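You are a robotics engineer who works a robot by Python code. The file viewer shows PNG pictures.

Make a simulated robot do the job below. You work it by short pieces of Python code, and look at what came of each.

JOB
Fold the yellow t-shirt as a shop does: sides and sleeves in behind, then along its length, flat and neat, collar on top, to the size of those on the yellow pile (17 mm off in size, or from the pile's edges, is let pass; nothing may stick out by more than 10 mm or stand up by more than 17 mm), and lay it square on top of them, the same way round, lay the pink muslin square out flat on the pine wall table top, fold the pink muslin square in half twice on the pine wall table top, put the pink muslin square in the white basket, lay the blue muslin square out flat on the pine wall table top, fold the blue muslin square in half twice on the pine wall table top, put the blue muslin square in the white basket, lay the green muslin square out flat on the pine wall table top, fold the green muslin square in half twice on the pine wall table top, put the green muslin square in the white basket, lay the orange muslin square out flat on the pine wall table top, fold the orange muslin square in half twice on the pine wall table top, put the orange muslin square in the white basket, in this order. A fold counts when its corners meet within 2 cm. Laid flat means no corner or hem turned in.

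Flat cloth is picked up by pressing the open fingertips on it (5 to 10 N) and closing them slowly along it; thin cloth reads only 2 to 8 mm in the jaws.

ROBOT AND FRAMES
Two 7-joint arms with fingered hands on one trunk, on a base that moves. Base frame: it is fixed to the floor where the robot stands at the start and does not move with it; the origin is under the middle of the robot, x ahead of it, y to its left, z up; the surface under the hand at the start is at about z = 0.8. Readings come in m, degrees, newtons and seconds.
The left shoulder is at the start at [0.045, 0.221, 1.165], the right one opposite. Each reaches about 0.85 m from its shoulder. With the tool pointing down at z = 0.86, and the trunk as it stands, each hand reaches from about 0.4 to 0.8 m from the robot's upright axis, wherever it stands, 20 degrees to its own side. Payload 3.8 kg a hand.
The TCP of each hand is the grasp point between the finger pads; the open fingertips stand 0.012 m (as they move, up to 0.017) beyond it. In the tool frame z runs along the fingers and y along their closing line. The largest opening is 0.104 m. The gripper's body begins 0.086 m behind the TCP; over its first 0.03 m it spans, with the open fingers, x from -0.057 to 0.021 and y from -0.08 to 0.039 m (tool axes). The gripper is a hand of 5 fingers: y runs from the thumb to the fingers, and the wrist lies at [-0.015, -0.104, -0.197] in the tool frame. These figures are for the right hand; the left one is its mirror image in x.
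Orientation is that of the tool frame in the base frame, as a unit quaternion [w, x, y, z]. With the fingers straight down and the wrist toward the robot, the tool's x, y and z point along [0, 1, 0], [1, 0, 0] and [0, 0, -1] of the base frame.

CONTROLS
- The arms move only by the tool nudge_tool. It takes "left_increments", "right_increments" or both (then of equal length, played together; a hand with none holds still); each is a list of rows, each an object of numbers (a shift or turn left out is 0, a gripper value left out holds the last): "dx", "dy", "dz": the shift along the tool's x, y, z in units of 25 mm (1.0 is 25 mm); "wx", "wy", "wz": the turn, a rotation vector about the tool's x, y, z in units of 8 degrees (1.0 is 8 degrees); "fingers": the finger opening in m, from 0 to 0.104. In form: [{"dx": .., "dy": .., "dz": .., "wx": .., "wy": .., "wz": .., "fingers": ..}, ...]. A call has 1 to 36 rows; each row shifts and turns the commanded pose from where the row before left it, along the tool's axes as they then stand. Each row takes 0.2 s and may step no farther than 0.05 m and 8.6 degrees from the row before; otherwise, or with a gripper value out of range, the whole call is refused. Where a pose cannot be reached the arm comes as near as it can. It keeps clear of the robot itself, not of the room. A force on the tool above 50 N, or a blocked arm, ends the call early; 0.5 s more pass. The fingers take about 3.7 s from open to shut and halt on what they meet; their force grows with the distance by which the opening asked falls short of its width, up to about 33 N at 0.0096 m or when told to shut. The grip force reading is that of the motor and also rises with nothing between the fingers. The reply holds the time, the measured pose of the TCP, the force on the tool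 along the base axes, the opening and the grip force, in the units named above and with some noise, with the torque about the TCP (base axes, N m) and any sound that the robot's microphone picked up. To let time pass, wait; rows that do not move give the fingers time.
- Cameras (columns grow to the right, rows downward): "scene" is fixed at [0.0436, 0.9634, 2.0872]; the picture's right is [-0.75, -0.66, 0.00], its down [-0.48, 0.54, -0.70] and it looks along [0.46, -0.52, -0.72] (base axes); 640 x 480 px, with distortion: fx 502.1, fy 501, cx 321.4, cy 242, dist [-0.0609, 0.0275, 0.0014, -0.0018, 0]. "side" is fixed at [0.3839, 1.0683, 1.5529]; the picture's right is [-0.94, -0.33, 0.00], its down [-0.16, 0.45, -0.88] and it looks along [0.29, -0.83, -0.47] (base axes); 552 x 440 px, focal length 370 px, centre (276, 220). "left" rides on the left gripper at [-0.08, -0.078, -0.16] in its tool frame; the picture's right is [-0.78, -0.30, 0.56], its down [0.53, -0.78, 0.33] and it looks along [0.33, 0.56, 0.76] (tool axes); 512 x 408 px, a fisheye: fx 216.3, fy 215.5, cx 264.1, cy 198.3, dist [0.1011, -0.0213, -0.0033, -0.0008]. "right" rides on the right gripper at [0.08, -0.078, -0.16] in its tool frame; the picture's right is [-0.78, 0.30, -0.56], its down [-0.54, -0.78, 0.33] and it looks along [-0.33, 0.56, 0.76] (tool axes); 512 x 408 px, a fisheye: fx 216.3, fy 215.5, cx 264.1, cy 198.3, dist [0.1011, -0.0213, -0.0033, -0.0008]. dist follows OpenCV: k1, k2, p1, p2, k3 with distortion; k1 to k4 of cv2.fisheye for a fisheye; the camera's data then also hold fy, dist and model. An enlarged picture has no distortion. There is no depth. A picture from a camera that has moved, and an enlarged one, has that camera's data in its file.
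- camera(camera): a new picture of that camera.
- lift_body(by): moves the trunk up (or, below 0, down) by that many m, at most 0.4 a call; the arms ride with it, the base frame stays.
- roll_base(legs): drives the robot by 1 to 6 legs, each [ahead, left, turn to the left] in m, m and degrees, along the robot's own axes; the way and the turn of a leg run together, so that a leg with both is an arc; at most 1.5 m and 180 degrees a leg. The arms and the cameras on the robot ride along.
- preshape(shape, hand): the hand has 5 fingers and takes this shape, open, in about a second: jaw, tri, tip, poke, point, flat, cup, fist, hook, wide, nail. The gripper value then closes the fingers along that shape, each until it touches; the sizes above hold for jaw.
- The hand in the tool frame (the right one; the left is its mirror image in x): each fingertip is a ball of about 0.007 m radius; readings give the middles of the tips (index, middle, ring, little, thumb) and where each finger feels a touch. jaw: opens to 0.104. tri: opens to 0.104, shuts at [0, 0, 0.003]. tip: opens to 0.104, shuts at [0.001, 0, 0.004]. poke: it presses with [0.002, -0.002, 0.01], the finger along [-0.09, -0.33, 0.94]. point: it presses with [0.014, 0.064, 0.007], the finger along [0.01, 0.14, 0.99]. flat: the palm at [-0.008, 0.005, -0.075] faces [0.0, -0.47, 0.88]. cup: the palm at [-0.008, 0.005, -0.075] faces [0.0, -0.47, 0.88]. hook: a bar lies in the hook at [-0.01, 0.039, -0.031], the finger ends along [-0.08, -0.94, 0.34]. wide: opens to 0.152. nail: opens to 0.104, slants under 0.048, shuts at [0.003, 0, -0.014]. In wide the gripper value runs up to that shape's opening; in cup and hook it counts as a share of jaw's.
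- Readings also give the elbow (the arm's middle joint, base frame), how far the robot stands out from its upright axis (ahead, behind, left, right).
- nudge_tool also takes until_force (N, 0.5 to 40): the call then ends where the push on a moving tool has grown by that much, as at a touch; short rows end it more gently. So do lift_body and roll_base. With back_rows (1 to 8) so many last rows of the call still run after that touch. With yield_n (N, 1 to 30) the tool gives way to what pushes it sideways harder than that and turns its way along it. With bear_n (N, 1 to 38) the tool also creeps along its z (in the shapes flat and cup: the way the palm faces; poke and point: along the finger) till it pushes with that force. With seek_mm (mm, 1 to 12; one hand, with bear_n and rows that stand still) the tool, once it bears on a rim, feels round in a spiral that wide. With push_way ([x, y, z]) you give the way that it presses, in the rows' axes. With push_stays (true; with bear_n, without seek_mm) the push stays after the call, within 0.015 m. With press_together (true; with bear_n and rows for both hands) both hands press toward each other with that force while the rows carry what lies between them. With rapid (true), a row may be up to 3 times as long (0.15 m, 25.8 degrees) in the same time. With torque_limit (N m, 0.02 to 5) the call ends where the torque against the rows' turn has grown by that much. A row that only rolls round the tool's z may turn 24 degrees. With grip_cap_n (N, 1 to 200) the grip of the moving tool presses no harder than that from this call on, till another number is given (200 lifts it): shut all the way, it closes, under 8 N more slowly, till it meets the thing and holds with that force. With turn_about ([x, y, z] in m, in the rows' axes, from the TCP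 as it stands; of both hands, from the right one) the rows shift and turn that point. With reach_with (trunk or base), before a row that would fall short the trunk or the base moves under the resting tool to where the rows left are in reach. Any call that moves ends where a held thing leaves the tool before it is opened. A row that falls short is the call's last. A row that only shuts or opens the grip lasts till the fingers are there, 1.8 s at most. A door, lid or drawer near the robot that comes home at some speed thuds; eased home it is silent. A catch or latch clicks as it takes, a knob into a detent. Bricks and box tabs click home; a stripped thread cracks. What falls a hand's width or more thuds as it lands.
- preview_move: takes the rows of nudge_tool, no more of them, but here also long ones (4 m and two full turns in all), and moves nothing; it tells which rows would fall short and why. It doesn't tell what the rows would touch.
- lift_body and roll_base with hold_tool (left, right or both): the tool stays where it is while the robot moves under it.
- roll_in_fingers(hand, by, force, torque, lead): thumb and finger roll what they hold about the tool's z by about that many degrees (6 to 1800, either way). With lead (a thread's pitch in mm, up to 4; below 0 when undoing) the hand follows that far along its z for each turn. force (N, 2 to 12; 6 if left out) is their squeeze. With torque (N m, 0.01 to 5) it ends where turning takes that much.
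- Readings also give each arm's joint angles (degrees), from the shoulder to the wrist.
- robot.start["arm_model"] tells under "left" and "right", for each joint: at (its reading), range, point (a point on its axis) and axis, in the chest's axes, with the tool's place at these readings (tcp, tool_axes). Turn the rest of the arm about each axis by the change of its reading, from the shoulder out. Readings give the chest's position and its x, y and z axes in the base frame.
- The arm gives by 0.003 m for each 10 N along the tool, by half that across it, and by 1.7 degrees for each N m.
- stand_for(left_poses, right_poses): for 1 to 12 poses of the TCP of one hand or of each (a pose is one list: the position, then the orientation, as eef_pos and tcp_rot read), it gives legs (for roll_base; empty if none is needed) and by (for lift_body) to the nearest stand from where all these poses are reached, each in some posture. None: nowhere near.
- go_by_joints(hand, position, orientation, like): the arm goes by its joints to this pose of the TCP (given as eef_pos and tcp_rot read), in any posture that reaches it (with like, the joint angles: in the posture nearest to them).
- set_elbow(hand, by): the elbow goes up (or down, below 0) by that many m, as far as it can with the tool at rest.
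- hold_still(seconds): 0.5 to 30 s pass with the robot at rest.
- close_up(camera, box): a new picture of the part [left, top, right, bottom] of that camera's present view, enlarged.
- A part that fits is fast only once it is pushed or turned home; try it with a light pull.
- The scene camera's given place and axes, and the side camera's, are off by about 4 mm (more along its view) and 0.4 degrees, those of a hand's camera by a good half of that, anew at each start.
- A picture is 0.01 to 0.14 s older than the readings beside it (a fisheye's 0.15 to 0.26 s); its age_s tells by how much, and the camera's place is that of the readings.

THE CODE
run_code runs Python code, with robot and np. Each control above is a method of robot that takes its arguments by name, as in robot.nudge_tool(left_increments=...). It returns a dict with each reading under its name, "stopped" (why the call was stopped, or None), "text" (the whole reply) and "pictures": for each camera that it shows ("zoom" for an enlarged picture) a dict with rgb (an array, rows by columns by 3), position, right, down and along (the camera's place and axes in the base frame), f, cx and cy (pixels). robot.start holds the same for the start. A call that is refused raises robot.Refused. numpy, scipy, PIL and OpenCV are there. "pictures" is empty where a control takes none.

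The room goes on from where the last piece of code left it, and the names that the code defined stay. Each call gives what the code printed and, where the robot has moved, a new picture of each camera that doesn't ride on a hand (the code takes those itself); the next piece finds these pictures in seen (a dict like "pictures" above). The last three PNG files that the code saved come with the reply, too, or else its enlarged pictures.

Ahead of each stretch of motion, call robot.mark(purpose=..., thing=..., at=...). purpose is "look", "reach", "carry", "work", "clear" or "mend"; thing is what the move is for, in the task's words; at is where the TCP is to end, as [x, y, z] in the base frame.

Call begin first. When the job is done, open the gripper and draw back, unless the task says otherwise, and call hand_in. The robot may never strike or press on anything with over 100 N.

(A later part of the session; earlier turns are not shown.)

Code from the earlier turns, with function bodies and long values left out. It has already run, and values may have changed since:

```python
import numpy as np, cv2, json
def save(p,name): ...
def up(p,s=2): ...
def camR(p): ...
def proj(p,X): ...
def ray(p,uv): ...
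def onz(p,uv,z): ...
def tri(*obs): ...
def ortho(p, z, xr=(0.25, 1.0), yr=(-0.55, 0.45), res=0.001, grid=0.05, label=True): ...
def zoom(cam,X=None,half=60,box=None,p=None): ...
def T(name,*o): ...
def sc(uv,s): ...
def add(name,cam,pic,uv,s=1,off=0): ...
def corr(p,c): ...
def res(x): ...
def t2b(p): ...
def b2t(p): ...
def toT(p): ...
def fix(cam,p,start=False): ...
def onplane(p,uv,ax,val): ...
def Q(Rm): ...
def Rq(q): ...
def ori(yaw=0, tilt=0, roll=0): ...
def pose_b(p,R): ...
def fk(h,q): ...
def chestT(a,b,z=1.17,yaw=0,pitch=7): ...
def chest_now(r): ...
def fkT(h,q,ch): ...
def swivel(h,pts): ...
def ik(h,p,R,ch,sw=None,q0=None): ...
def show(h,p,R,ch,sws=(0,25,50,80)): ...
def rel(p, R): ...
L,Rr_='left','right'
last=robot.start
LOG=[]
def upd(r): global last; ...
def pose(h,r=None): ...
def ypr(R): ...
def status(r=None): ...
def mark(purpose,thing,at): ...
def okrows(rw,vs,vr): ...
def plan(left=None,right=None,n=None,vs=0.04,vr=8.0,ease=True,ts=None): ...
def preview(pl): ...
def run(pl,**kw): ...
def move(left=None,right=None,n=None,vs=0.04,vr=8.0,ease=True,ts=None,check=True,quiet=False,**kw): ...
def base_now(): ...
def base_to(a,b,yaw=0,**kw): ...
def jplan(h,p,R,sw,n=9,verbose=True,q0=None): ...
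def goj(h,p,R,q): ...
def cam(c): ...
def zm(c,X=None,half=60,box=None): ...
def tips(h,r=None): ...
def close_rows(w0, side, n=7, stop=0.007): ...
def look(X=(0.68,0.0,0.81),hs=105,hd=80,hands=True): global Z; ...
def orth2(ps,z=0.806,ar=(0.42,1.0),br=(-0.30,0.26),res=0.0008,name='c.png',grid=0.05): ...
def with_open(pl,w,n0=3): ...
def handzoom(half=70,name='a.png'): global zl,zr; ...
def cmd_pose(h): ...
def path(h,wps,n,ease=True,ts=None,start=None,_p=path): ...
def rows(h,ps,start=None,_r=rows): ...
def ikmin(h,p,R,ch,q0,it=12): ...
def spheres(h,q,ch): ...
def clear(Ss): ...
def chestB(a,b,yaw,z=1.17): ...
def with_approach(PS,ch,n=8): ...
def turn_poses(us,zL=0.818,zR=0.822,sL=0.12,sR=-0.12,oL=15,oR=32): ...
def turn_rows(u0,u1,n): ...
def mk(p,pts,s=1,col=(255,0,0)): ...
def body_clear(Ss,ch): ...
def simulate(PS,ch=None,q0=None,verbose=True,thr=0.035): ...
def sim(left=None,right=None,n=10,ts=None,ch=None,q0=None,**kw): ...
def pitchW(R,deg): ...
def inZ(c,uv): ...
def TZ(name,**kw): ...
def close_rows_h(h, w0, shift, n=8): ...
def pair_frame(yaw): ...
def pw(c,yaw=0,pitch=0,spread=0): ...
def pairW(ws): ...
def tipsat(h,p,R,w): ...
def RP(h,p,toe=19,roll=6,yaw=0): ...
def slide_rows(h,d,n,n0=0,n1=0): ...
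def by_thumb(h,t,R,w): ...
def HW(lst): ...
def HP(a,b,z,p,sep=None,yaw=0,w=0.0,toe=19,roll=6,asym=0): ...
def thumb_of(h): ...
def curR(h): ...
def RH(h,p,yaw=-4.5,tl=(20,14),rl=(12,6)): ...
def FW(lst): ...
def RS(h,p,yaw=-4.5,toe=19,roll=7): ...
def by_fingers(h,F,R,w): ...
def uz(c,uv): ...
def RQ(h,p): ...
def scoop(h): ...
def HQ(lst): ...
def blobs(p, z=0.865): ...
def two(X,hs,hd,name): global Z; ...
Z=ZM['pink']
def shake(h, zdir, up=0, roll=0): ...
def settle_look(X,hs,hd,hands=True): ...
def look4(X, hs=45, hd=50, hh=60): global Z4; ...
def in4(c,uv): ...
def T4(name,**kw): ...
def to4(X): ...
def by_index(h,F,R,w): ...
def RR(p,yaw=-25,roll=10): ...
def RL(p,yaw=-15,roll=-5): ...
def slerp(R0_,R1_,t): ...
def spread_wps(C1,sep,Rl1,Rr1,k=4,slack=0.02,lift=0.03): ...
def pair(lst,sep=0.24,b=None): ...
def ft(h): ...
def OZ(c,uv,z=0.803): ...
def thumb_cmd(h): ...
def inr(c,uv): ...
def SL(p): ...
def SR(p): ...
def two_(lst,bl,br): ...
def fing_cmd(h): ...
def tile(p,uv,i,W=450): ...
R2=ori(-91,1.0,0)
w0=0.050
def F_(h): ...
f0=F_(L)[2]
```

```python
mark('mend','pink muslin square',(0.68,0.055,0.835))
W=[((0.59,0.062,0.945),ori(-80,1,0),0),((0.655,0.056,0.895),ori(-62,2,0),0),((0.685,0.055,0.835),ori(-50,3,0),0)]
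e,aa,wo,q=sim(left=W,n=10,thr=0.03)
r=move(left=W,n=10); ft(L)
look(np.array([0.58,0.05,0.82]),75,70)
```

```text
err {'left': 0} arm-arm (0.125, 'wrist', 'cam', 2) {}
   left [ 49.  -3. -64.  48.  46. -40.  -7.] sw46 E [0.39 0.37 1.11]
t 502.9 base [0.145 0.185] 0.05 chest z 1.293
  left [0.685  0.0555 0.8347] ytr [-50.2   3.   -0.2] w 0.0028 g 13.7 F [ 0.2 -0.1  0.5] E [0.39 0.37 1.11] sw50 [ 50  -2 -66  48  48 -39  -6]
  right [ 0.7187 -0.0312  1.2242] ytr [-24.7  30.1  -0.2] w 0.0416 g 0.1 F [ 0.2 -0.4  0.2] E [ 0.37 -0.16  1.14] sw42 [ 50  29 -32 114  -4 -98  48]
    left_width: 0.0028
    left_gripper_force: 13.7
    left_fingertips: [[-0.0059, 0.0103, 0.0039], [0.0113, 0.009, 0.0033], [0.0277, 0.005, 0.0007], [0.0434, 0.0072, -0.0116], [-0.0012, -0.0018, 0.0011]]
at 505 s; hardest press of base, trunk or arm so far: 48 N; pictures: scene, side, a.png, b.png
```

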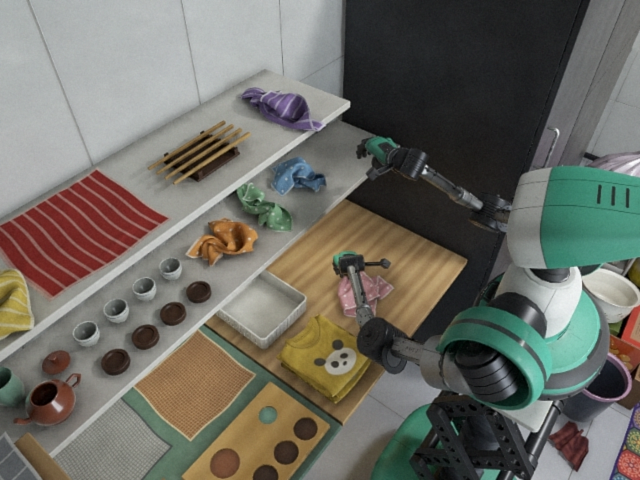

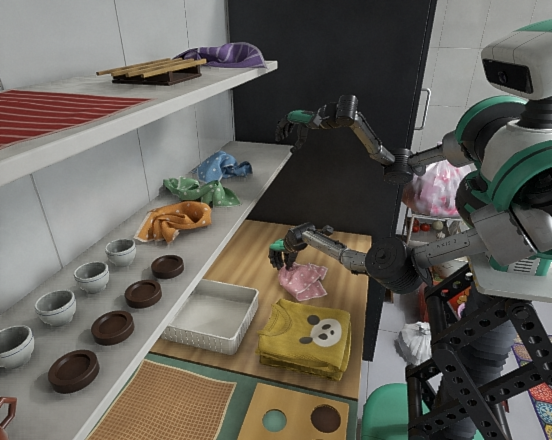

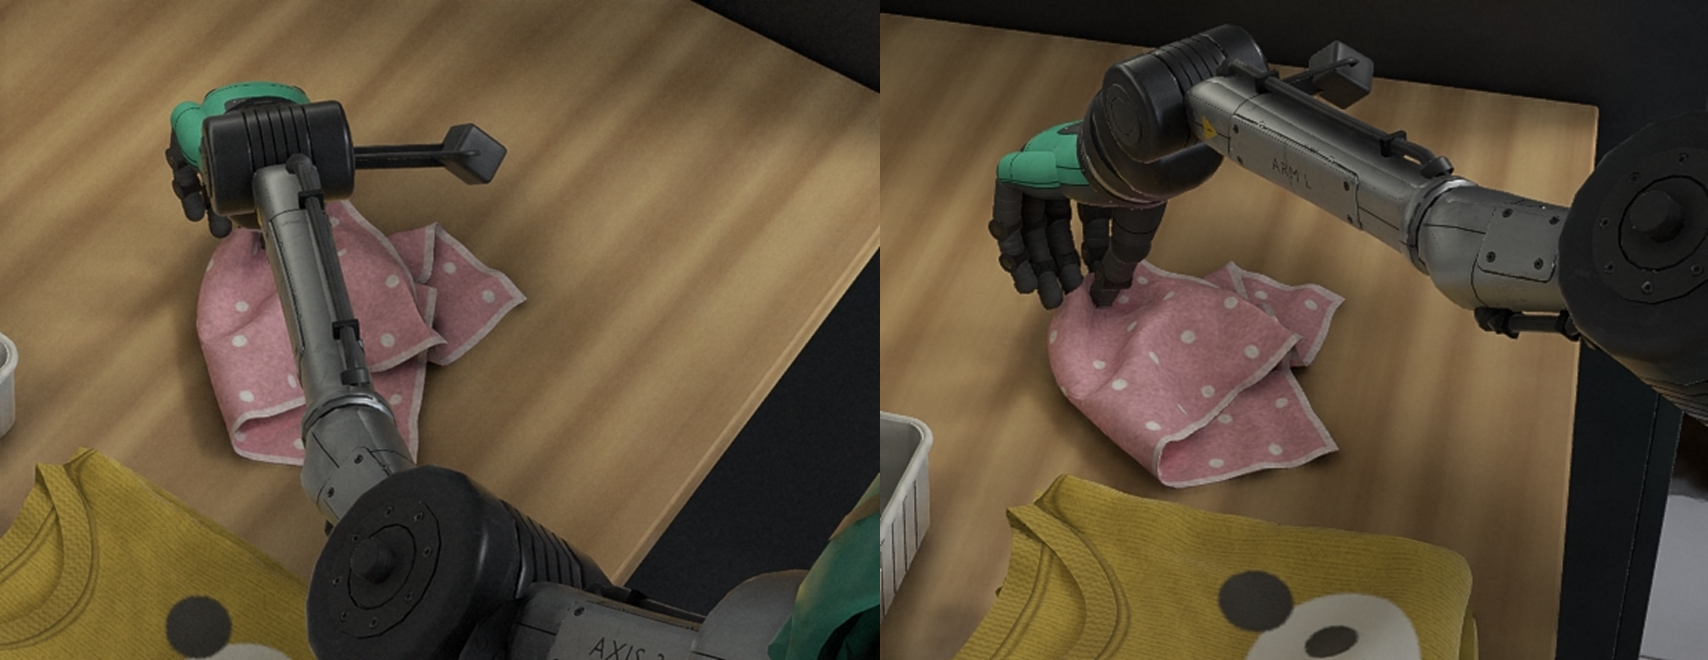

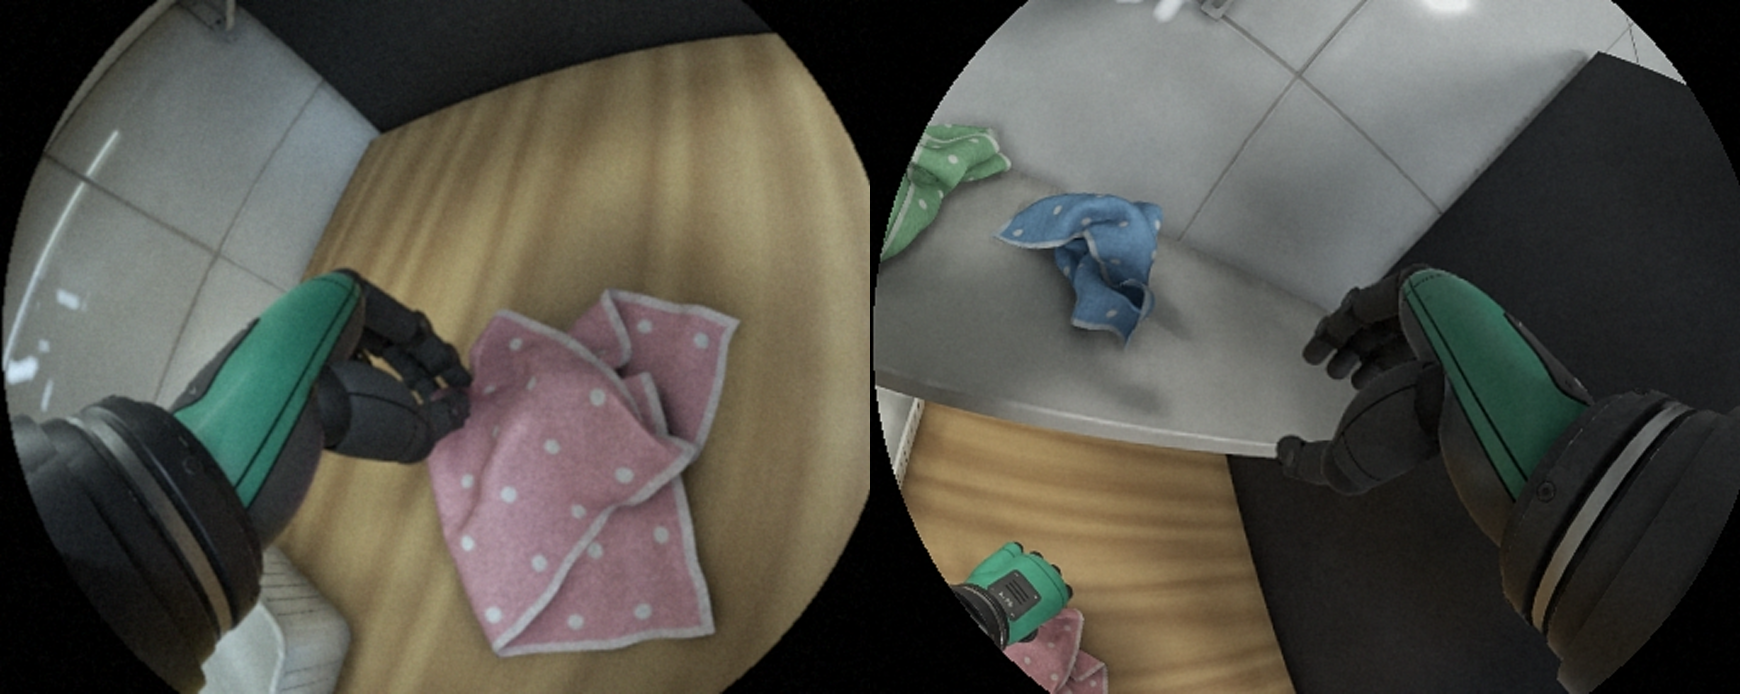

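```python
c1=TZ('bottom L',side=(1339,450),left=(715,634)); c2=TZ('bottom R',scene=(527,300),side=(1345,298),left=(741,321))
for nm,uv in (('L side hem',(497,657)),('L near hem',(685,485)),('R side hem',(609,290)),('R near',(703,445))): print(nm,end=' '); OZ('left',uv,0.804)
BB=0.21
chb=chestB(-0.06,BB,0,1.29); chf=chestB(0.145,BB,0,1.29)
q0={L:np.array([44,26,-52,115,7,-78,50.]),Rr_:np.array([23,44,-22,123,25,-65,32.])}
def pr(lst,b=0.035,sep=0.215,toe=10): return dict(left=[((a,b+sep/2,z),ori(-toe,p,-2),0) for a,z,p in lst],right=[((a,b-sep/2,z),ori(0,p,4),0) for a,z,p in lst])
print('hang/lay'); e,aa,wo,q=sim(**pr([(0.42,1.10,22),(0.39,1.05,18),(0.39,0.885,6)]),n=12,ch=chb,q0=q0,thr=0.03)
e,aa,wo,q=sim(**pr([(0.675,0.82,2),(0.68,0.86,6)]),n=8,ch=chf,q0=q,thr=0.03)
for nm,al,ar in (('left far',0.655,0.475),('right far',0.475,0.655)):
    print('==',nm)
    e,aa,wo,q1=sim(left=[(((al+0.68)/2,0.10,0.87),ori(-50,2,0),0.04),((al,0.035,0.815),ori(-90,1,0),0.04)],right=[(((ar+0.68)/2,-0.05,0.87),ori(45,2,0),0.04),((ar,0.035,0.815),ori(90,1,0),0.04)],n=14,ch=chf,q0=q,thr=0.03)
    d=-0.045
    e,aa,wo,q1=sim(left=[((al+d,0.035,0.94),ori(-90,1,0),0),((al+d,-0.075,0.825),ori(-90,1,0),0)],right=[((ar+d,0.035,0.94),ori(90,1,0),0),((ar+d,-0.075,0.825),ori(90,1,0),0)],n=14,ch=chf,q0=q1,thr=0.03)
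    e,aa,wo,q2=sim(left=[((0.55,0.15,0.95),ori(-60,5,0),0)],right=[((0.42,-0.05,0.88),ori(50,20,0),0.04),((0.41,-0.035,0.79),ori(10,46,0),0.04)],n=14,ch=chf,q0=q1,thr=0.03)
    e,aa,wo,q2=sim(right=[((0.45,-0.035,0.88),ori(8,30,0),0.0),((0.54,-0.035,0.91),ori(5,15,0),0.0),((0.625,-0.035,0.825),ori(0,2,0),0.0)],n=14,ch=chf,q0=q2,thr=0.03)
```

```text
bottom L [0.5419 0.1267 0.8072] [array([ 2.4, -0. ]), array([-2.4, -0.3])]
bottom R [ 0.558  -0.0112  0.8058] [array([ 2.2, -0.7]), array([ 1.9, -0.2]), array([-3.3,  2. ])]
L side hem left [0.632 0.179 0.804]
L near hem left [0.571 0.067 0.804]
R side hem left [ 0.626 -0.029  0.804]
R near left [0.567 0.048 0.804]
hang/lay
err {'left': 0, 'right': 0} arm-arm (0.039, 'cam', 'cam', 11) {}
   left [ 37.  16. -66. 102.  -2. -75.  61.] sw39 E [0.14 0.48 1.04]
   right [ -7.  48.  -8. 119.  24. -51.  34.] sw57 E [-0.04 -0.23  1.09]
err {'left': 0.0001, 'right': 0.0001} arm-arm (0.038, 'cam', 'cam', 4) {('left', 'basket'): (0.028, 'knuck', 5)}
   left [ 44.  10. -64.  82.   3. -63.  57.] sw43 E [0.37 0.46 1.06]
   right [ 13.  41. -19.  99.  26. -50.  27.] sw50 E [ 0.24 -0.19  1.06]
== left far
err {'left': 0.0025, 'right': 0} arm-arm (0.051, 'cam', 'cam', 0) {}
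   left [ 65. -22. -65.  11.  88. -51. -77.] sw-133 E [0.41 0.29 1.16]
   right [ 12.  56. -38. 108.  83. -56. -68.] sw72 E [ 0.23 -0.24  1.11]
err {'left': 0.0561, 'right': 0.0002} arm-arm (0.065, 'cam', 'palm', 0) {('right', 'fridge'): (0.027, 'fore', 13)}
   left [ 68. -15. -98.  38.  97. -36. -44.] sw80 E [0.42 0.33 1.15]
   right [ -4.  78. -30. 109. 109. -47. -90.] sw102 E [ 0.2  -0.29  1.21]
err {'left': 0.0001, 'right': 0.2177} arm-arm (0.094, 'cam', 'palm', 0) {('right', 'fridge'): (0.022, 'fore', 1)}
   left [  86.   34. -104.  114.   47.  -39.   38.] sw92 E [0.44 0.57 1.23]
   right [  93.  129. -138.  138.  162.   -4. -119.] sw110 E [ 0.02 -0.25  1.27]
err {'right': 0.0626} arm-arm (0.119, 'palm', 'cam', 11) {('right', 'fridge'): (-0.045, 'elbow', 12)}
   right [  87.   58. -136.  104.  162.   36.  -53.] sw123 E [ 0.35 -0.25  1.23]
== right far
err {'left': 0, 'right': 0} arm-arm (0.054, 'cam', 'cam', 0) {('right', 'fridge'): (0.014, 'elbow', 7)}
   left [ 52.  10. -87.  84.  58. -45. -19.] sw59 E [0.4  0.45 1.08]
   right [ 43.  31. -43.  63.  84. -72. -83.] sw54 E [ 0.36 -0.15  1.09]
err {'left': 0.0001, 'right': 0.0002} arm-arm (0.066, 'palm', 'cam', 13) {('right', 'fridge'): (0.007, 'elbow', 9)}
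   left [ 51. -10. -90.  70.  51. -45. -10.] sw53 E [0.38 0.35 1.08]
   right [ 34.  46. -36.  71.  92. -75. -90.] sw65 E [ 0.31 -0.21  1.1 ]
err {'left': 0, 'right': 0.0001} arm-arm (-0.015, 'knuck', 'knuck', 3) {('right', 'fridge'): (0.018, 'fore', 1), ('right', 'body'): (-0.014, 'elbow', 13)}
   left [ 55.  34. -72. 114.  45. -56.  16.] sw62 E [0.38 0.57 1.12]
   right [ -42.  -10.   20.  101.  134.  -45. -138.] sw60 E [-0.01  0.03  1.07]
err {'right': 0.0601} arm-arm (0.116, 'palm', 'cam', 11) {('right', 'fridge'): (-0.044, 'elbow', 12), ('right', 'body'): (0.004, 'elbow', 0)}
   right [  85.   59. -133.  104.  164.   37.  -56.] sw121 E [ 0.35 -0.25  1.23]
at 505 s; hardest press of base, trunk or arm so far: 48 N; pictures: none, as the robot has not moved
```

```python
import inspect
status()
names=['ori','pitchW','shake','RL','RR','SL','SR','pair','two_','pr','spread_wps','plan','run','move','close_rows','base_to','chestB','sim','by_thumb','by_fingers','by_index','thumb_cmd','fing_cmd','tipsat','ft','F_','look','look4','T4','TZ','OZ','orth2','mark','preview','clear','spheres']
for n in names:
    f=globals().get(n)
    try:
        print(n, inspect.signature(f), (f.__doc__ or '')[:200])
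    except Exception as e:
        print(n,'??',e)
```

```text
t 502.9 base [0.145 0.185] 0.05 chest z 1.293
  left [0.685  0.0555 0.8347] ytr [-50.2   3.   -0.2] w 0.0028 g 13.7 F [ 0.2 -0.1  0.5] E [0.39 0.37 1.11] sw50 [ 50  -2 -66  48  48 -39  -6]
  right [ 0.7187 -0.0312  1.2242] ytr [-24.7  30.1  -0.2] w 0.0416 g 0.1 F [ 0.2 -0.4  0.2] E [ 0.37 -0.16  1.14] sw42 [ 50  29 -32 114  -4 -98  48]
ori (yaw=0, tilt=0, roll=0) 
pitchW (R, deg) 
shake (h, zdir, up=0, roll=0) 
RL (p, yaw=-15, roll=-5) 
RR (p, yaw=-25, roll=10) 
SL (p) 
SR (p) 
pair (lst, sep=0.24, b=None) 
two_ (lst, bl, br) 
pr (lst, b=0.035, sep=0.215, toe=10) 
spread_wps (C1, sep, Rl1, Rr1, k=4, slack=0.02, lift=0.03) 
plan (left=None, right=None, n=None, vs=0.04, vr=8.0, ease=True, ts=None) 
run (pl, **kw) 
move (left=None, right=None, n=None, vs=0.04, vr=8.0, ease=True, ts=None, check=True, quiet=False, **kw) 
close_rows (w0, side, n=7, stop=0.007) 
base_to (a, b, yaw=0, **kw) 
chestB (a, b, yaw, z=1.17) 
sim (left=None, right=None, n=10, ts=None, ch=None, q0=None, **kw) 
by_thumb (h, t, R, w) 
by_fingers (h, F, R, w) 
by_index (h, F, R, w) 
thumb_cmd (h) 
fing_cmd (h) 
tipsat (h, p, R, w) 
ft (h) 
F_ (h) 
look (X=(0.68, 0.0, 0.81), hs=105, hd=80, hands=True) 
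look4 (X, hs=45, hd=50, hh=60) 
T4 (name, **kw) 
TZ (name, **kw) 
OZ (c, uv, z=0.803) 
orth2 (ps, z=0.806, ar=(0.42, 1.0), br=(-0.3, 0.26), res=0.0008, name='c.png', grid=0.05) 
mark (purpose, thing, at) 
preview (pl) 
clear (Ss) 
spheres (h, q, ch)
at 505 s; hardest press of base, trunk or arm so far: 48 N; pictures: none, as the robot has not moved
```

```python
ps=[cam('scene'),cam('side')]
orth2(ps,0.803,(0.40,0.85),(-0.25,0.25),0.0007,grid=0.05)
```

```text
at 505 s; hardest press of base, trunk or arm so far: 48 N; pictures: c.png
```

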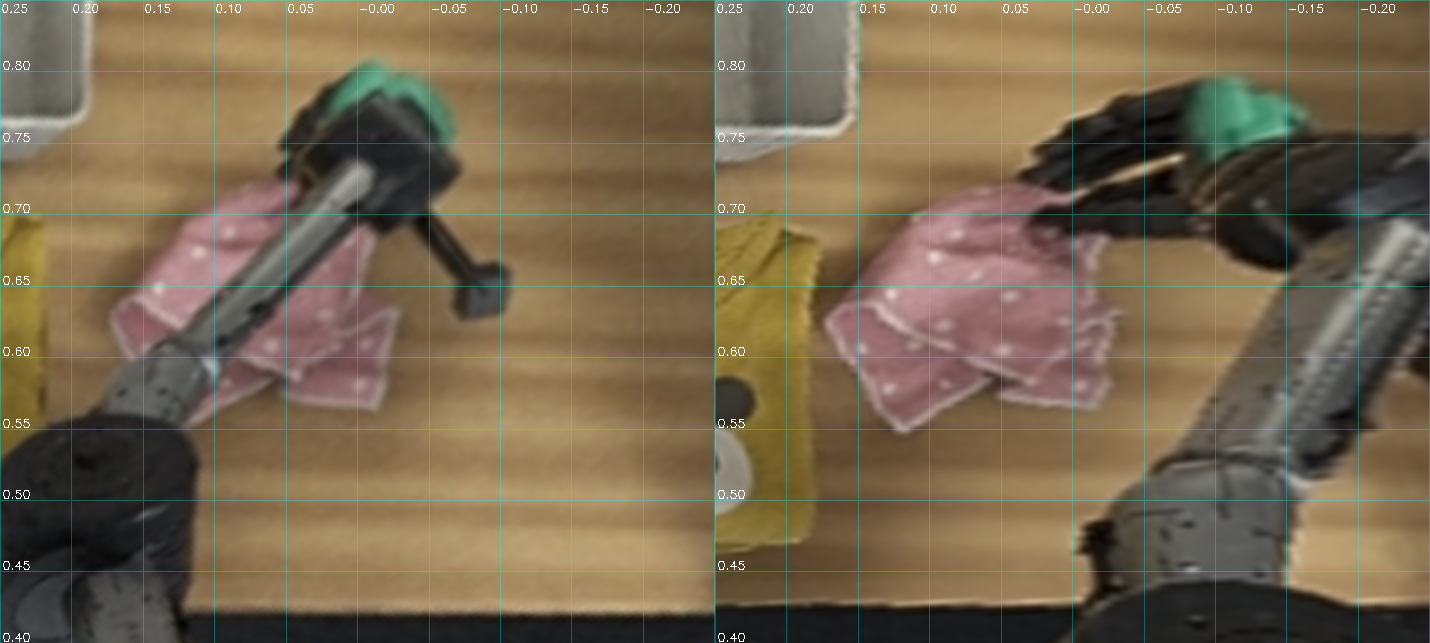

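```python
mark('mend','pink muslin square',(0.48,0.11,0.92))
p,R=cmd_pose(L)[:2]
r=upd(robot.nudge_tool(left_increments=[{'fingers':0.012},{'fingers':0.02},{'fingers':0.028},{'fingers':0.034},{'fingers':0.04}]))
move(left=[((0.685,0.06,0.87),ori(-48,3,0),0.04),((0.69,0.085,0.93),ori(-35,0,0),0.04)],n=5)
base_to(-0.06,0.21,0)
ps=[cam('scene'),cam('side')]
orth2(ps,0.803,(0.40,0.80),(-0.15,0.25),0.0005,grid=0.05)
```

```text
t 509.5 base [0.145 0.185] 0.05 chest z 1.293
  left [0.6902 0.0846 0.931 ] ytr [-34.6   0.1   0.4] w 0.0409 g 0.1 F [ 0.4 -0.   0.7] E [0.4  0.41 1.12] sw49 [ 53   5 -63  70  33 -60  22]
  right [ 0.7186 -0.0312  1.2243] ytr [-24.7  30.1  -0.2] w 0.0416 g 0.0 F [ 0.2 -0.2  0.3] E [ 0.37 -0.16  1.14] sw42 [ 50  29 -32 114  -4 -98  48]
t 511.7 base [-0.056  0.215] -0.25 chest z 1.293
  left [0.49   0.1091 0.9301] ytr [-34.9   0.1   0.4] w 0.0409 g 0.0 F [0.4 0.2 0.3] E [0.2  0.43 1.12] sw49 [ 53   5 -62  70  33 -60  22]
  right [ 0.5182 -0.0065  1.2239] ytr [-24.8  30.1  -0.2] w 0.0416 g 0.1 F [ 0.1 -0.4  0.4] E [ 0.17 -0.14  1.14] sw42 [ 50  29 -32 114  -4 -98  48]
at 512 s; hardest press of base, trunk or arm so far: 48 N; pictures: scene, side, c.png
```

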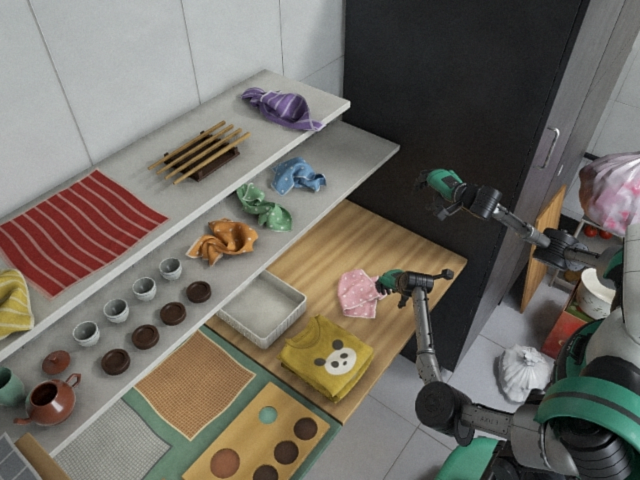

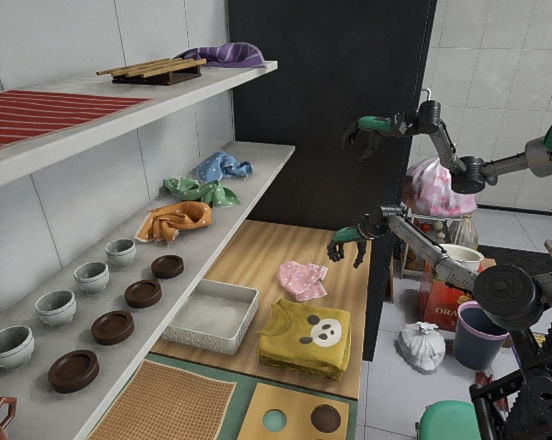

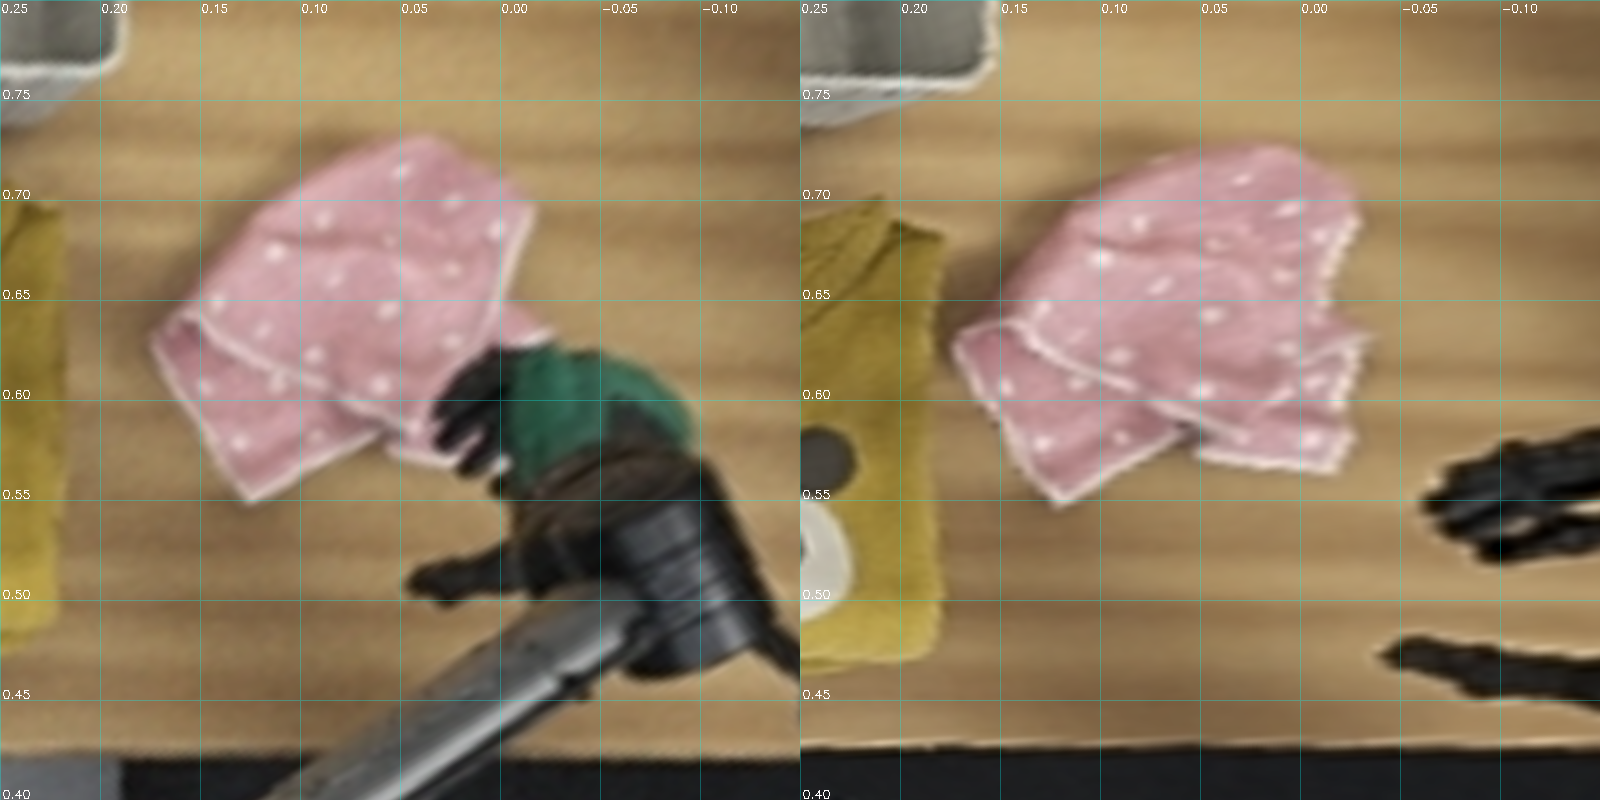

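```python
look4((0.61,0.06,0.81),hs=50,hd=50,hh=90)
```

```text
at 512 s; hardest press of base, trunk or arm so far: 48 N; pictures: a.png, b.png
```

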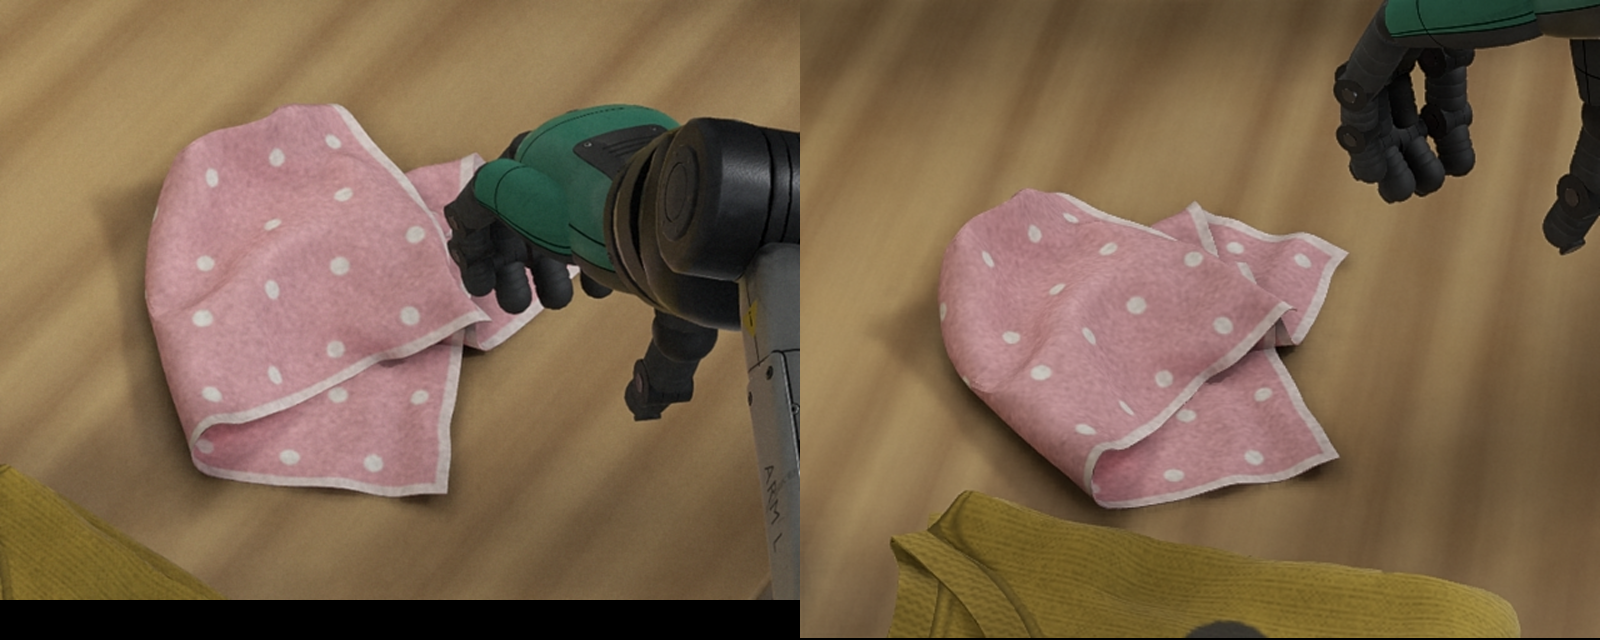

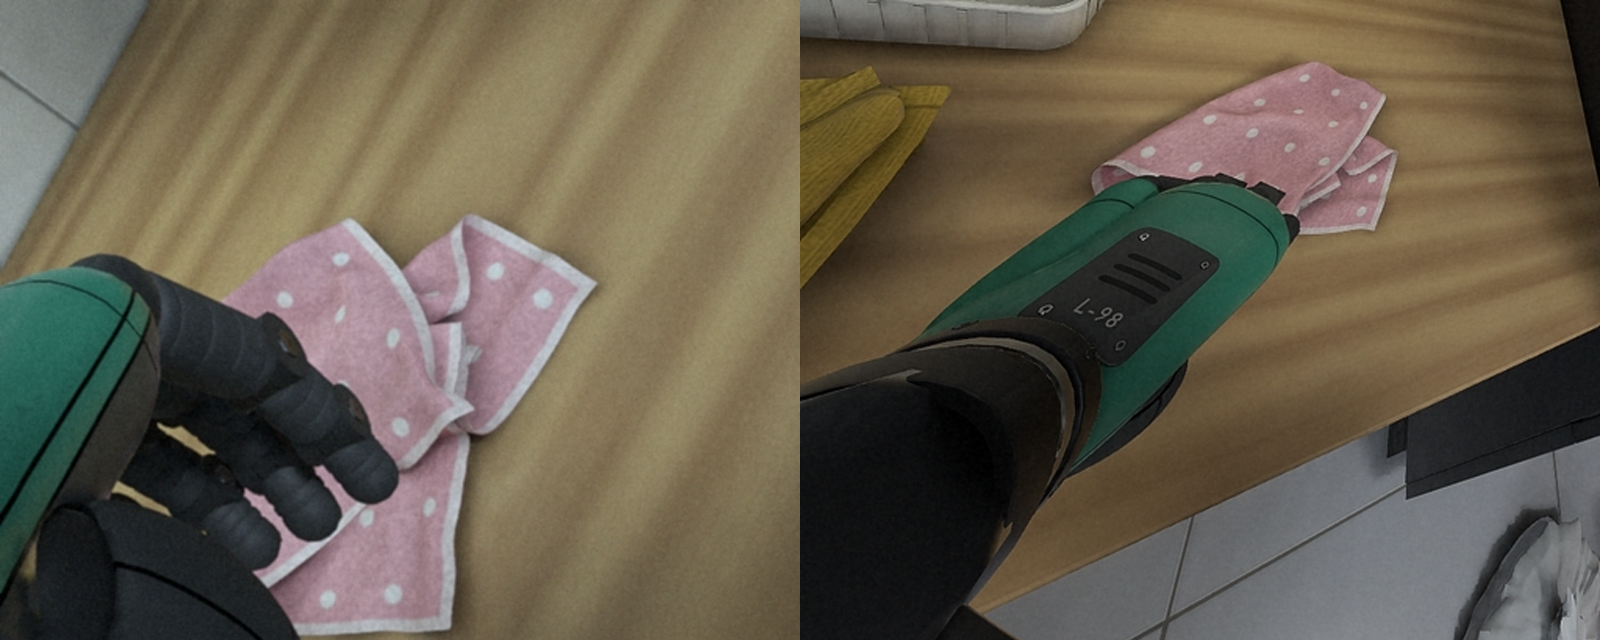

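```python
T4('top corner',scene=(490,321),side=(492,310),left=(473,408))
T4('L corner',scene=(447,493),side=(539,458))
T4('R corner',side=(548,254),left=(598,283),right=(575,229))
T4('2nd corner',left=(462,323),right=(540,190))
T4('R hem far',scene=(476,154),side=(396,202),left=(467,214),right=(597,149))
T4('R hem left',scene=(483,351),side=(498,346),left=(480,436))
```

```text
top corner [0.7383 0.0233 0.7103] [array([-238.5,  -57.5]), array([299.1,  67.5]), array([-70.6, -43.1])]
L corner [0.6845 0.1881 0.827 ] [array([-303.3,  -86.2]), array([283. ,  -2.6])]
R corner [0.6235 0.186  0.9338] [array([392.9,  -6.9]), array([-410.2,  212.7]), array([321.8, -80.8])]
2nd corner [0.3918 0.1337 1.1938] [array([-51612.6,   1984.2]), array([ 79.5, 692.9])]
R hem far [0.6236 0.1755 0.9763] [array([-198.3,   32.3]), array([504.4, -50.9]), array([-405.8,  217.8]), array([330.7, -53.7])]
R hem left [0.7314 0.0355 0.703 ] [array([-236.1,  -53.7]), array([300.3,  64.9]), array([-71.8, -44.3])]
at 512 s; hardest press of base, trunk or arm so far: 48 N; pictures: none, as the robot has not moved
```

```python
T4('top corner',scene=(490,321),side=(1292,310),left=(473,408))
T4('L corner',scene=(447,493),side=(1339,458))
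T4('R corner',side=(1348,254),left=(598,283),right=(1375,229))
T4('2nd corner',left=(462,323),right=(1340,190))
T4('R hem far',scene=(476,154),side=(1196,202),left=(467,214),right=(1397,149))
T4('R hem left',scene=(483,351),side=(1298,346),left=(480,436))
for uv in [(447,493),(462,345),(200,472)]: OZ('scene',uv)
```

```text
top corner [0.5748 0.0488 0.8129] [array([ 2.1, -1.1]), array([0.6, 2.5]), array([-1.9, -0.7])]
L corner [0.5443 0.128  0.8074] [array([0.3, 0.5]), array([-0.1, -0.2])]
R corner [ 0.5616 -0.0144  0.8005] [array([-2.5,  1.1]), array([-6.7,  0.2]), array([1.2, 3.5])]
2nd corner [0.6039 0.0192 0.8042] [array([-1.4,  3.1]), array([ 1.8, -0.2])]
R hem far [ 0.6307 -0.0256  0.8077] [array([-0.6, -1.5]), array([-3.1,  1. ]), array([-6.4,  1.4]), array([1.4, 3.8])]
R hem left [0.5717 0.0568 0.8028] [array([2.6, 0.3]), array([-1.4,  0.2]), array([-0.6,  0.5])]
scene [0.524 0.127 0.803]
scene [0.572 0.038 0.803]
scene [0.637 0.197 0.803]
at 512 s; hardest press of base, trunk or arm so far: 48 N; pictures: none, as the robot has not moved
```

```python
print(last['text'][:2500])
Rl0,Rr0=ori(-40,-4,-3),ori(15,-4,4)
wl=[by_fingers(L,(0.575,0.114,0.87),Rl0,0.04),by_fingers(L,(0.586,0.114,0.822),Rl0,0.04)]
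wr=[by_fingers(Rr_,(0.585,-0.03,0.97),ori(8,2,4),0.04),by_fingers(Rr_,(0.594,0.004,0.825),Rr0,0.04)]
e,aa,wo,q=sim(left=wl,right=wr,n=16)
def scoop_path(h,b0,b1,yaw0,yaw1,roll,zv,zp,a0):
    out=[]
    for a,p in[(0.53,-4),(0.468,-4),(0.455,8),(0.445,28),(0.433,46)]:
        t=min(1,(a0-a)/(a0-0.455)); z=zv+(zp-zv)*np.clip((p+4)/40,0,1)
        out.append(by_fingers(h,(a,b0+(b1-b0)*t,z),ori(yaw0+(yaw1-yaw0)*t,p,roll),0.04))
    return out
sl=scoop_path(L,0.114,0.135,-40,-28,-3,0.8055,0.8028,0.586); sr=scoop_path(Rr_,0.004,-0.04,15,8,4,0.8085,0.8066,0.594)
e,aa,wo,q2=sim(left=sl,right=sr,n=20,q0=q)
for w in sl: print(tipsat(L,*w)[[0,1,4]].tolist())
```

```text
time: 511.7
left_eef_pos: [0.4803, 0.146, 0.9301]
left_tcp_rot: [-0.001, 0.868, 0.496, 0.003]
left_force: [0.4, 0.2, 0.3]
left_ft_torque: [0.01, 0.06, -0.02]
left_width: 0.0409
left_gripper_force: 0.0
left_shape: jaw
left_fingertips: [[-0.0062, 0.0279, 0.0047], [0.0119, 0.0269, 0.0039], [0.0284, 0.0285, 0.0005], [0.0425, 0.0293, -0.0119], [0.0003, -0.0272, 0.003]]
left_joint angles: [52.9, 5.0, -62.5, 70.3, 32.8, -60.1, 22.0]
left_elbow: [0.167, 0.4471, 1.1199]
right_eef_pos: [0.5172, 0.0328, 1.2239]
right_tcp_rot: [0.214, 0.793, 0.551, 0.147]
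right_force: [0.1, -0.4, 0.4]
right_ft_torque: [0.04, 0.05, 0.06]
right_width: 0.0416
right_gripper_force: 0.1
right_shape: jaw
right_fingertips: [[0.0062, 0.0275, 0.0041], [-0.011, 0.0274, 0.0041], [-0.0285, 0.0289, 0.0011], [-0.0436, 0.0304, -0.0121], [-0.0006, -0.029, 0.0027]]
right_joint angles: [49.8, 28.8, -31.9, 114.0, -3.7, -98.2, 48.1]
right_elbow: [0.1831, -0.122, 1.1359]
trunk travel left (down, up): [-0.363, 0.093]
robot x, y, heading: [-0.0717, 0.2106, 4.1]
stands out: [0.62, 0.36, 0.34, 0.42]
chest position: [-0.0936, 0.2069, 1.2926]
chest axes: [[0.9971, 0.0719, -0.0253], [-0.0719, 0.9974, 0.0001], [0.0252, 0.0017, 0.9997]]
hardest press of base, trunk or arm so far: 48 N
stops so far: 2
err {'left': 0.0236, 'right': 0} arm-arm (0.041, 'cam', 'cam', 15) {}
   left [ 60. -14. -48.  15.  49. -39. -21.] sw37 E [0.21 0.34 1.16]
   right [ 44.  20. -34.  49.  44. -50.  -8.] sw41 E [ 0.17 -0.09  1.1 ]
err {'left': 0.0001, 'right': 0} arm-arm (0.038, 'cam', 'cam', 2) {('left', 'body'): (-0.068, 'elbow', 19)}
   left [ -5. -16. -10.  68. -53.  21.  34.] sw-29 E [-0.04  0.35  1.01]
   right [-14.  19.  -7.  81.   3.  19.  18.] sw34 E [-0.08 -0.1   1.02]
[[0.527, 0.118, 0.806], [0.536, 0.132, 0.805], [0.485, 0.155, 0.811]]
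[[0.465, 0.128, 0.806], [0.473, 0.143, 0.805], [0.42, 0.16, 0.811]]
[[0.452, 0.13, 0.805], [0.46, 0.145, 0.804], [0.407, 0.16, 0.799]]
[[0.442, 0.13, 0.804], [0.45, 0.145, 0.803], [0.401, 0.157, 0.779]]
[[0.43, 0.13, 0.803], [0.438, 0.145, 0.802], [0.397, 0.152, 0.765]]
at 512 s; hardest press of base, trunk or arm so far: 48 N; pictures: none, as the robot has not moved
```

```python
for r in LOG:
    if r['time']>395:
        bx=r['robot x, y, heading']; pl,Rl=pose(L,r); prr,Rr2=pose(Rr_,r)
        print(r['time'],b2t([bx[0],bx[1],0])[:2].round(3),round(r['chest position'][2],2),'L',pl.round(3),ypr(Rl).round(0),r['left_width'],r['left_gripper_force'],round(r['left_force'][2],1),'R',prr.round(3),ypr(Rr2).round(0),r['right_width'],r['right_gripper_force'],round(r['right_force'][2],1))
```

```text
401.1 [-0.067  0.118] 1.29 L [0.5   0.134 0.909] [-16.   3.  -4.] 0.0 15.6 0.1 R [ 0.5   -0.095  0.912] [-24.   3.  12.] 0.0 15.8 0.1
403.6 [0.043 0.119] 1.29 L [0.611 0.133 0.908] [-16.   3.  -4.] 0.0 16.3 0.1 R [ 0.611 -0.096  0.911] [-24.   3.  11.] 0.0 16.7 0.1
409.3 [0.043 0.119] 1.29 L [0.675 0.136 0.82 ] [-15.   2.  -4.] 0.0 15.9 0.5 R [ 0.699 -0.092  0.822] [-25.   2.  11.] 0.0 15.7 0.3
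413.0 [0.043 0.119] 1.29 L [0.69  0.136 0.858] [-12.   7.   1.] 0.043 0.1 0.3 R [ 0.7   -0.077  0.859] [-5.  6.  2.] 0.0406 0.0 0.0
414.7 [0.043 0.119] 1.29 L [0.693 0.138 0.817] [-3.  1. -4.] 0.0343 0.1 0.2 R [ 0.7   -0.069  0.818] [6. 1. 4.] 0.0322 0.1 0.3
416.1 [0.043 0.119] 1.29 L [0.693 0.137 0.81 ] [-3.  1. -4.] 0.0308 5.6 2.7 R [ 0.7   -0.069  0.813] [6. 1. 4.] 0.0322 0.1 5.7
419.0 [0.043 0.119] 1.29 L [0.686 0.136 0.81 ] [-3.  1. -4.] 0.0042 15.6 6.9 R [ 0.687 -0.069  0.812] [6. 1. 4.] 0.007 16.0 6.9
422.0 [0.043 0.119] 1.29 L [0.584 0.132 0.878] [-3.  1. -3.] 0.0014 16.2 0.4 R [ 0.589 -0.072  0.881] [6. 1. 4.] 0.0038 15.5 0.0
424.9 [0.043 0.119] 1.29 L [0.503 0.132 0.821] [-3.  1. -4.] 0.0014 15.7 0.6 R [ 0.509 -0.073  0.824] [6. 1. 4.] 0.0 2.7 0.0
437.6 [0.043 0.119] 1.29 L [0.498 0.132 0.862] [-3.  1. -4.] 0.0409 0.0 0.4 R [ 0.54  -0.072  0.863] [6. 1. 4.] 0.0339 0.2 -0.1
439.1 [0.043 0.119] 1.29 L [0.498 0.132 0.862] [-3.  1. -4.] 0.0409 0.0 0.5 R [ 0.544 -0.07   0.818] [2. 4. 2.] 0.0333 0.1 0.2
441.8 [0.043 0.119] 1.29 L [0.498 0.132 0.862] [-3.  1. -4.] 0.0409 0.1 0.5 R [ 0.553 -0.071  0.816] [2. 4. 2.] 0.0032 8.7 0.2
443.5 [0.043 0.119] 1.29 L [0.498 0.132 0.862] [-3.  1. -4.] 0.0409 0.0 0.5 R [ 0.505 -0.071  0.82 ] [2. 4. 2.] 0.0 3.2 0.0
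445.3 [-0.057  0.121] 1.29 L [0.397 0.133 0.861] [-3.  1. -4.] 0.0409 0.2 0.3 R [ 0.406 -0.07   0.819] [2. 4. 2.] 0.0 3.4 -0.1
449.0 [-0.057  0.121] 1.29 L [0.449 0.142 0.79 ] [-10.  30.   0.] 0.0815 0.1 0.5 R [ 0.453 -0.079  0.791] [10. 30. -0.] 0.0886 0.1 -0.1
450.1 [-0.057  0.121] 1.29 L [0.449 0.142 0.788] [-10.  30.   0.] 0.0815 0.0 0.6 R [ 0.454 -0.079  0.789] [10. 30. -0.] 0.0889 0.0 0.2
452.7 [-0.057  0.121] 1.29 L [0.413 0.137 0.793] [-10.  46.   0.] 0.0339 0.1 0.6 R [ 0.412 -0.074  0.797] [10. 46. -0.] 0.0347 0.2 0.0
456.2 [-0.057  0.121] 1.29 L [0.449 0.142 0.779] [-10.  35.  -0.] 0.0896 0.2 1.1 R [ 0.453 -0.078  0.782] [10. 35. -0.] 0.0906 0.1 2.2
459.8 [-0.057  0.121] 1.29 L [0.412 0.137 0.788] [-10.  45.   0.] 0.0395 0.7 2.7 R [ 0.413 -0.075  0.791] [10. 46.  0.] 0.0427 3.0 3.4
462.6 [-0.057  0.121] 1.29 L [0.419 0.136 0.809] [-10.  46.  -0.] 0.0 6.3 0.7 R [ 0.419 -0.073  0.813] [10. 46.  0.] 0.0 13.9 1.0
465.8 [-0.057  0.121] 1.29 L [0.469 0.134 1.083] [-10.  22.   0.] 0.0 13.5 0.3 R [ 0.471 -0.071  1.086] [10. 22. -0.] 0.0 14.3 0.0
471.0 [-0.057  0.121] 1.29 L [0.6   0.138 0.907] [-8.  2. -2.] 0.0 14.2 0.5 R [ 0.6   -0.073  0.911] [8. 2. 2.] 0.0 14.3 0.3
473.9 [-0.057  0.121] 1.29 L [0.52  0.145 0.824] [-8. -2. -2.] 0.0 14.2 0.5 R [ 0.516 -0.066  0.827] [ 8. -2.  2.] 0.0 14.6 0.2
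478.1 [-0.057  0.121] 1.29 L [0.505 0.148 0.869] [-9. -3. -2.] 0.043 0.0 0.5 R [ 0.502 -0.07   0.873] [10. -3.  2.] 0.0416 0.0 0.1
481.4 [-0.057  0.121] 1.29 L [ 0.342 -0.026  0.875] [-90.   1.   0.] 0.0423 0.0 0.2 R [ 0.518 -0.097  1.224] [-25.  30.  -0.] 0.0416 0.0 0.2
484.1 [0.145 0.185] 1.29 L [0.544 0.04  0.875] [-90.   1.   0.] 0.0423 0.0 0.3 R [ 0.72  -0.031  1.224] [-25.  30.  -0.] 0.0416 0.0 0.1
485.8 [0.145 0.185] 1.29 L [0.535 0.037 0.812] [-91.   1.   0.] 0.0497 0.2 4.2 R [ 0.718 -0.031  1.225] [-25.  30.  -0.] 0.0416 0.1 0.2
490.6 [0.145 0.185] 1.29 L [0.535 0.036 0.811] [-91.   1.  -0.] 0.0112 14.0 5.8 R [ 0.718 -0.031  1.225] [-25.  30.  -0.] 0.0416 0.1 0.3
493.1 [0.145 0.185] 1.29 L [0.535 0.066 0.942] [-91.   1.   0.] 0.0046 13.7 0.2 R [ 0.719 -0.031  1.224] [-25.  30.  -0.] 0.0416 0.0 0.3
502.9 [0.145 0.185] 1.29 L [0.685 0.056 0.835] [-50.   3.  -0.] 0.0028 13.7 0.5 R [ 0.719 -0.031  1.224] [-25.  30.  -0.] 0.0416 0.1 0.2
508.0 [0.145 0.185] 1.29 L [0.685 0.056 0.835] [-50.   3.  -0.] 0.0409 0.0 0.4 R [ 0.719 -0.031  1.224] [-25.  30.  -0.] 0.0416 0.1 0.2
509.5 [0.145 0.185] 1.29 L [0.69  0.085 0.931] [-35.   0.   0.] 0.0409 0.1 0.7 R [ 0.719 -0.031  1.224] [-25.  30.  -0.] 0.0416 0.0 0.3
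511.7 [-0.056  0.215] 1.29 L [0.49  0.109 0.93 ] [-35.   0.   0.] 0.0409 0.0 0.3 R [ 0.518 -0.007  1.224] [-25.  30.  -0.] 0.0416 0.1 0.4
at 512 s; hardest press of base, trunk or arm so far: 48 N; pictures: none, as the robot has not moved
```

```python
for (ba,bb) in[(-0.05,0.125),(-0.04,0.125),(-0.055,0.10)]:
    ch=chestB(ba,bb,0,1.29); print(ba,bb,ch[0],chest_now(last)[0])
    e,aa,wo,q=sim(left=wl,right=wr,n=16,ch=ch)
    e,aa,wo,q2=sim(left=sl,right=sr,n=20,q0=q,ch=ch)
```

```text
-0.05 0.125 [-0.047  0.125  1.29 ] [-0.0776  0.2134  1.2926]
err {'left': 0.0002, 'right': 0} arm-arm (0.026, 'cam', 'cam', 15) {}
   left [ 58.   7. -56.  45.  54. -47. -13.] sw49 E [0.23 0.36 1.11]
   right [ 44.  18. -38.  64.  33. -54.  10.] sw39 E [ 0.18 -0.17  1.07]
err {'left': 0, 'right': 0} arm-arm (0.029, 'cam', 'cam', 0) {('left', 'body'): (0.021, 'fore', 19), ('right', 'body'): (-0.0, 'elbow', 19)}
   left [ -6.   3. -18.  82. -37.  17.  36.] sw-2 E [-0.05  0.35  0.99]
   right [-15.  -3.   2.  90. -38.  19.  36.] sw-5 E [-0.09 -0.08  1.  ]
-0.04 0.125 [-0.037  0.125  1.29 ] [-0.0776  0.2134  1.2926]
err {'left': 0.0002, 'right': 0} arm-arm (0.026, 'cam', 'cam', 15) {}
   left [ 56.   9. -57.  50.  53. -48. -10.] sw50 E [0.23 0.37 1.11]
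   right [ 42.  19. -38.  67.  32. -55.  11.] sw39 E [ 0.18 -0.17  1.07]
err {'left': 0, 'right': 0} arm-arm (0.029, 'cam', 'cam', 0) {('left', 'body'): (0.014, 'fore', 19), ('right', 'body'): (-0.004, 'elbow', 19)}
   left [ -8.   2. -16.  84. -40.  18.  38.] sw-4 E [-0.05  0.35  1.  ]
   right [-17.  -4.   3.  91. -39.  20.  37.] sw-6 E [-0.09 -0.08  1.01]
-0.055 0.1 [-0.052  0.1    1.29 ] [-0.0776  0.2134  1.2926]
err {'left': 0.0002, 'right': 0} arm-arm (0.026, 'cam', 'cam', 15) {}
   left [ 57.   9. -55.  46.  57. -48. -16.] sw50 E [0.22 0.34 1.11]
   right [ 46.  14. -39.  61.  31. -54.  12.] sw38 E [ 0.19 -0.18  1.08]
err {'left': 0, 'right': 0.0001} arm-arm (0.029, 'cam', 'cam', 0) {('right', 'body'): (-0.035, 'elbow', 19)}
   left [ -5.   9. -20.  82. -26.  17.  32.] sw9 E [-0.04  0.36  1.  ]
   right [-14. -10.   5.  89. -49.  21.  41.] sw-18 E [-0.09 -0.07  1.01]
at 512 s; hardest press of base, trunk or arm so far: 48 N; pictures: none, as the robot has not moved
```

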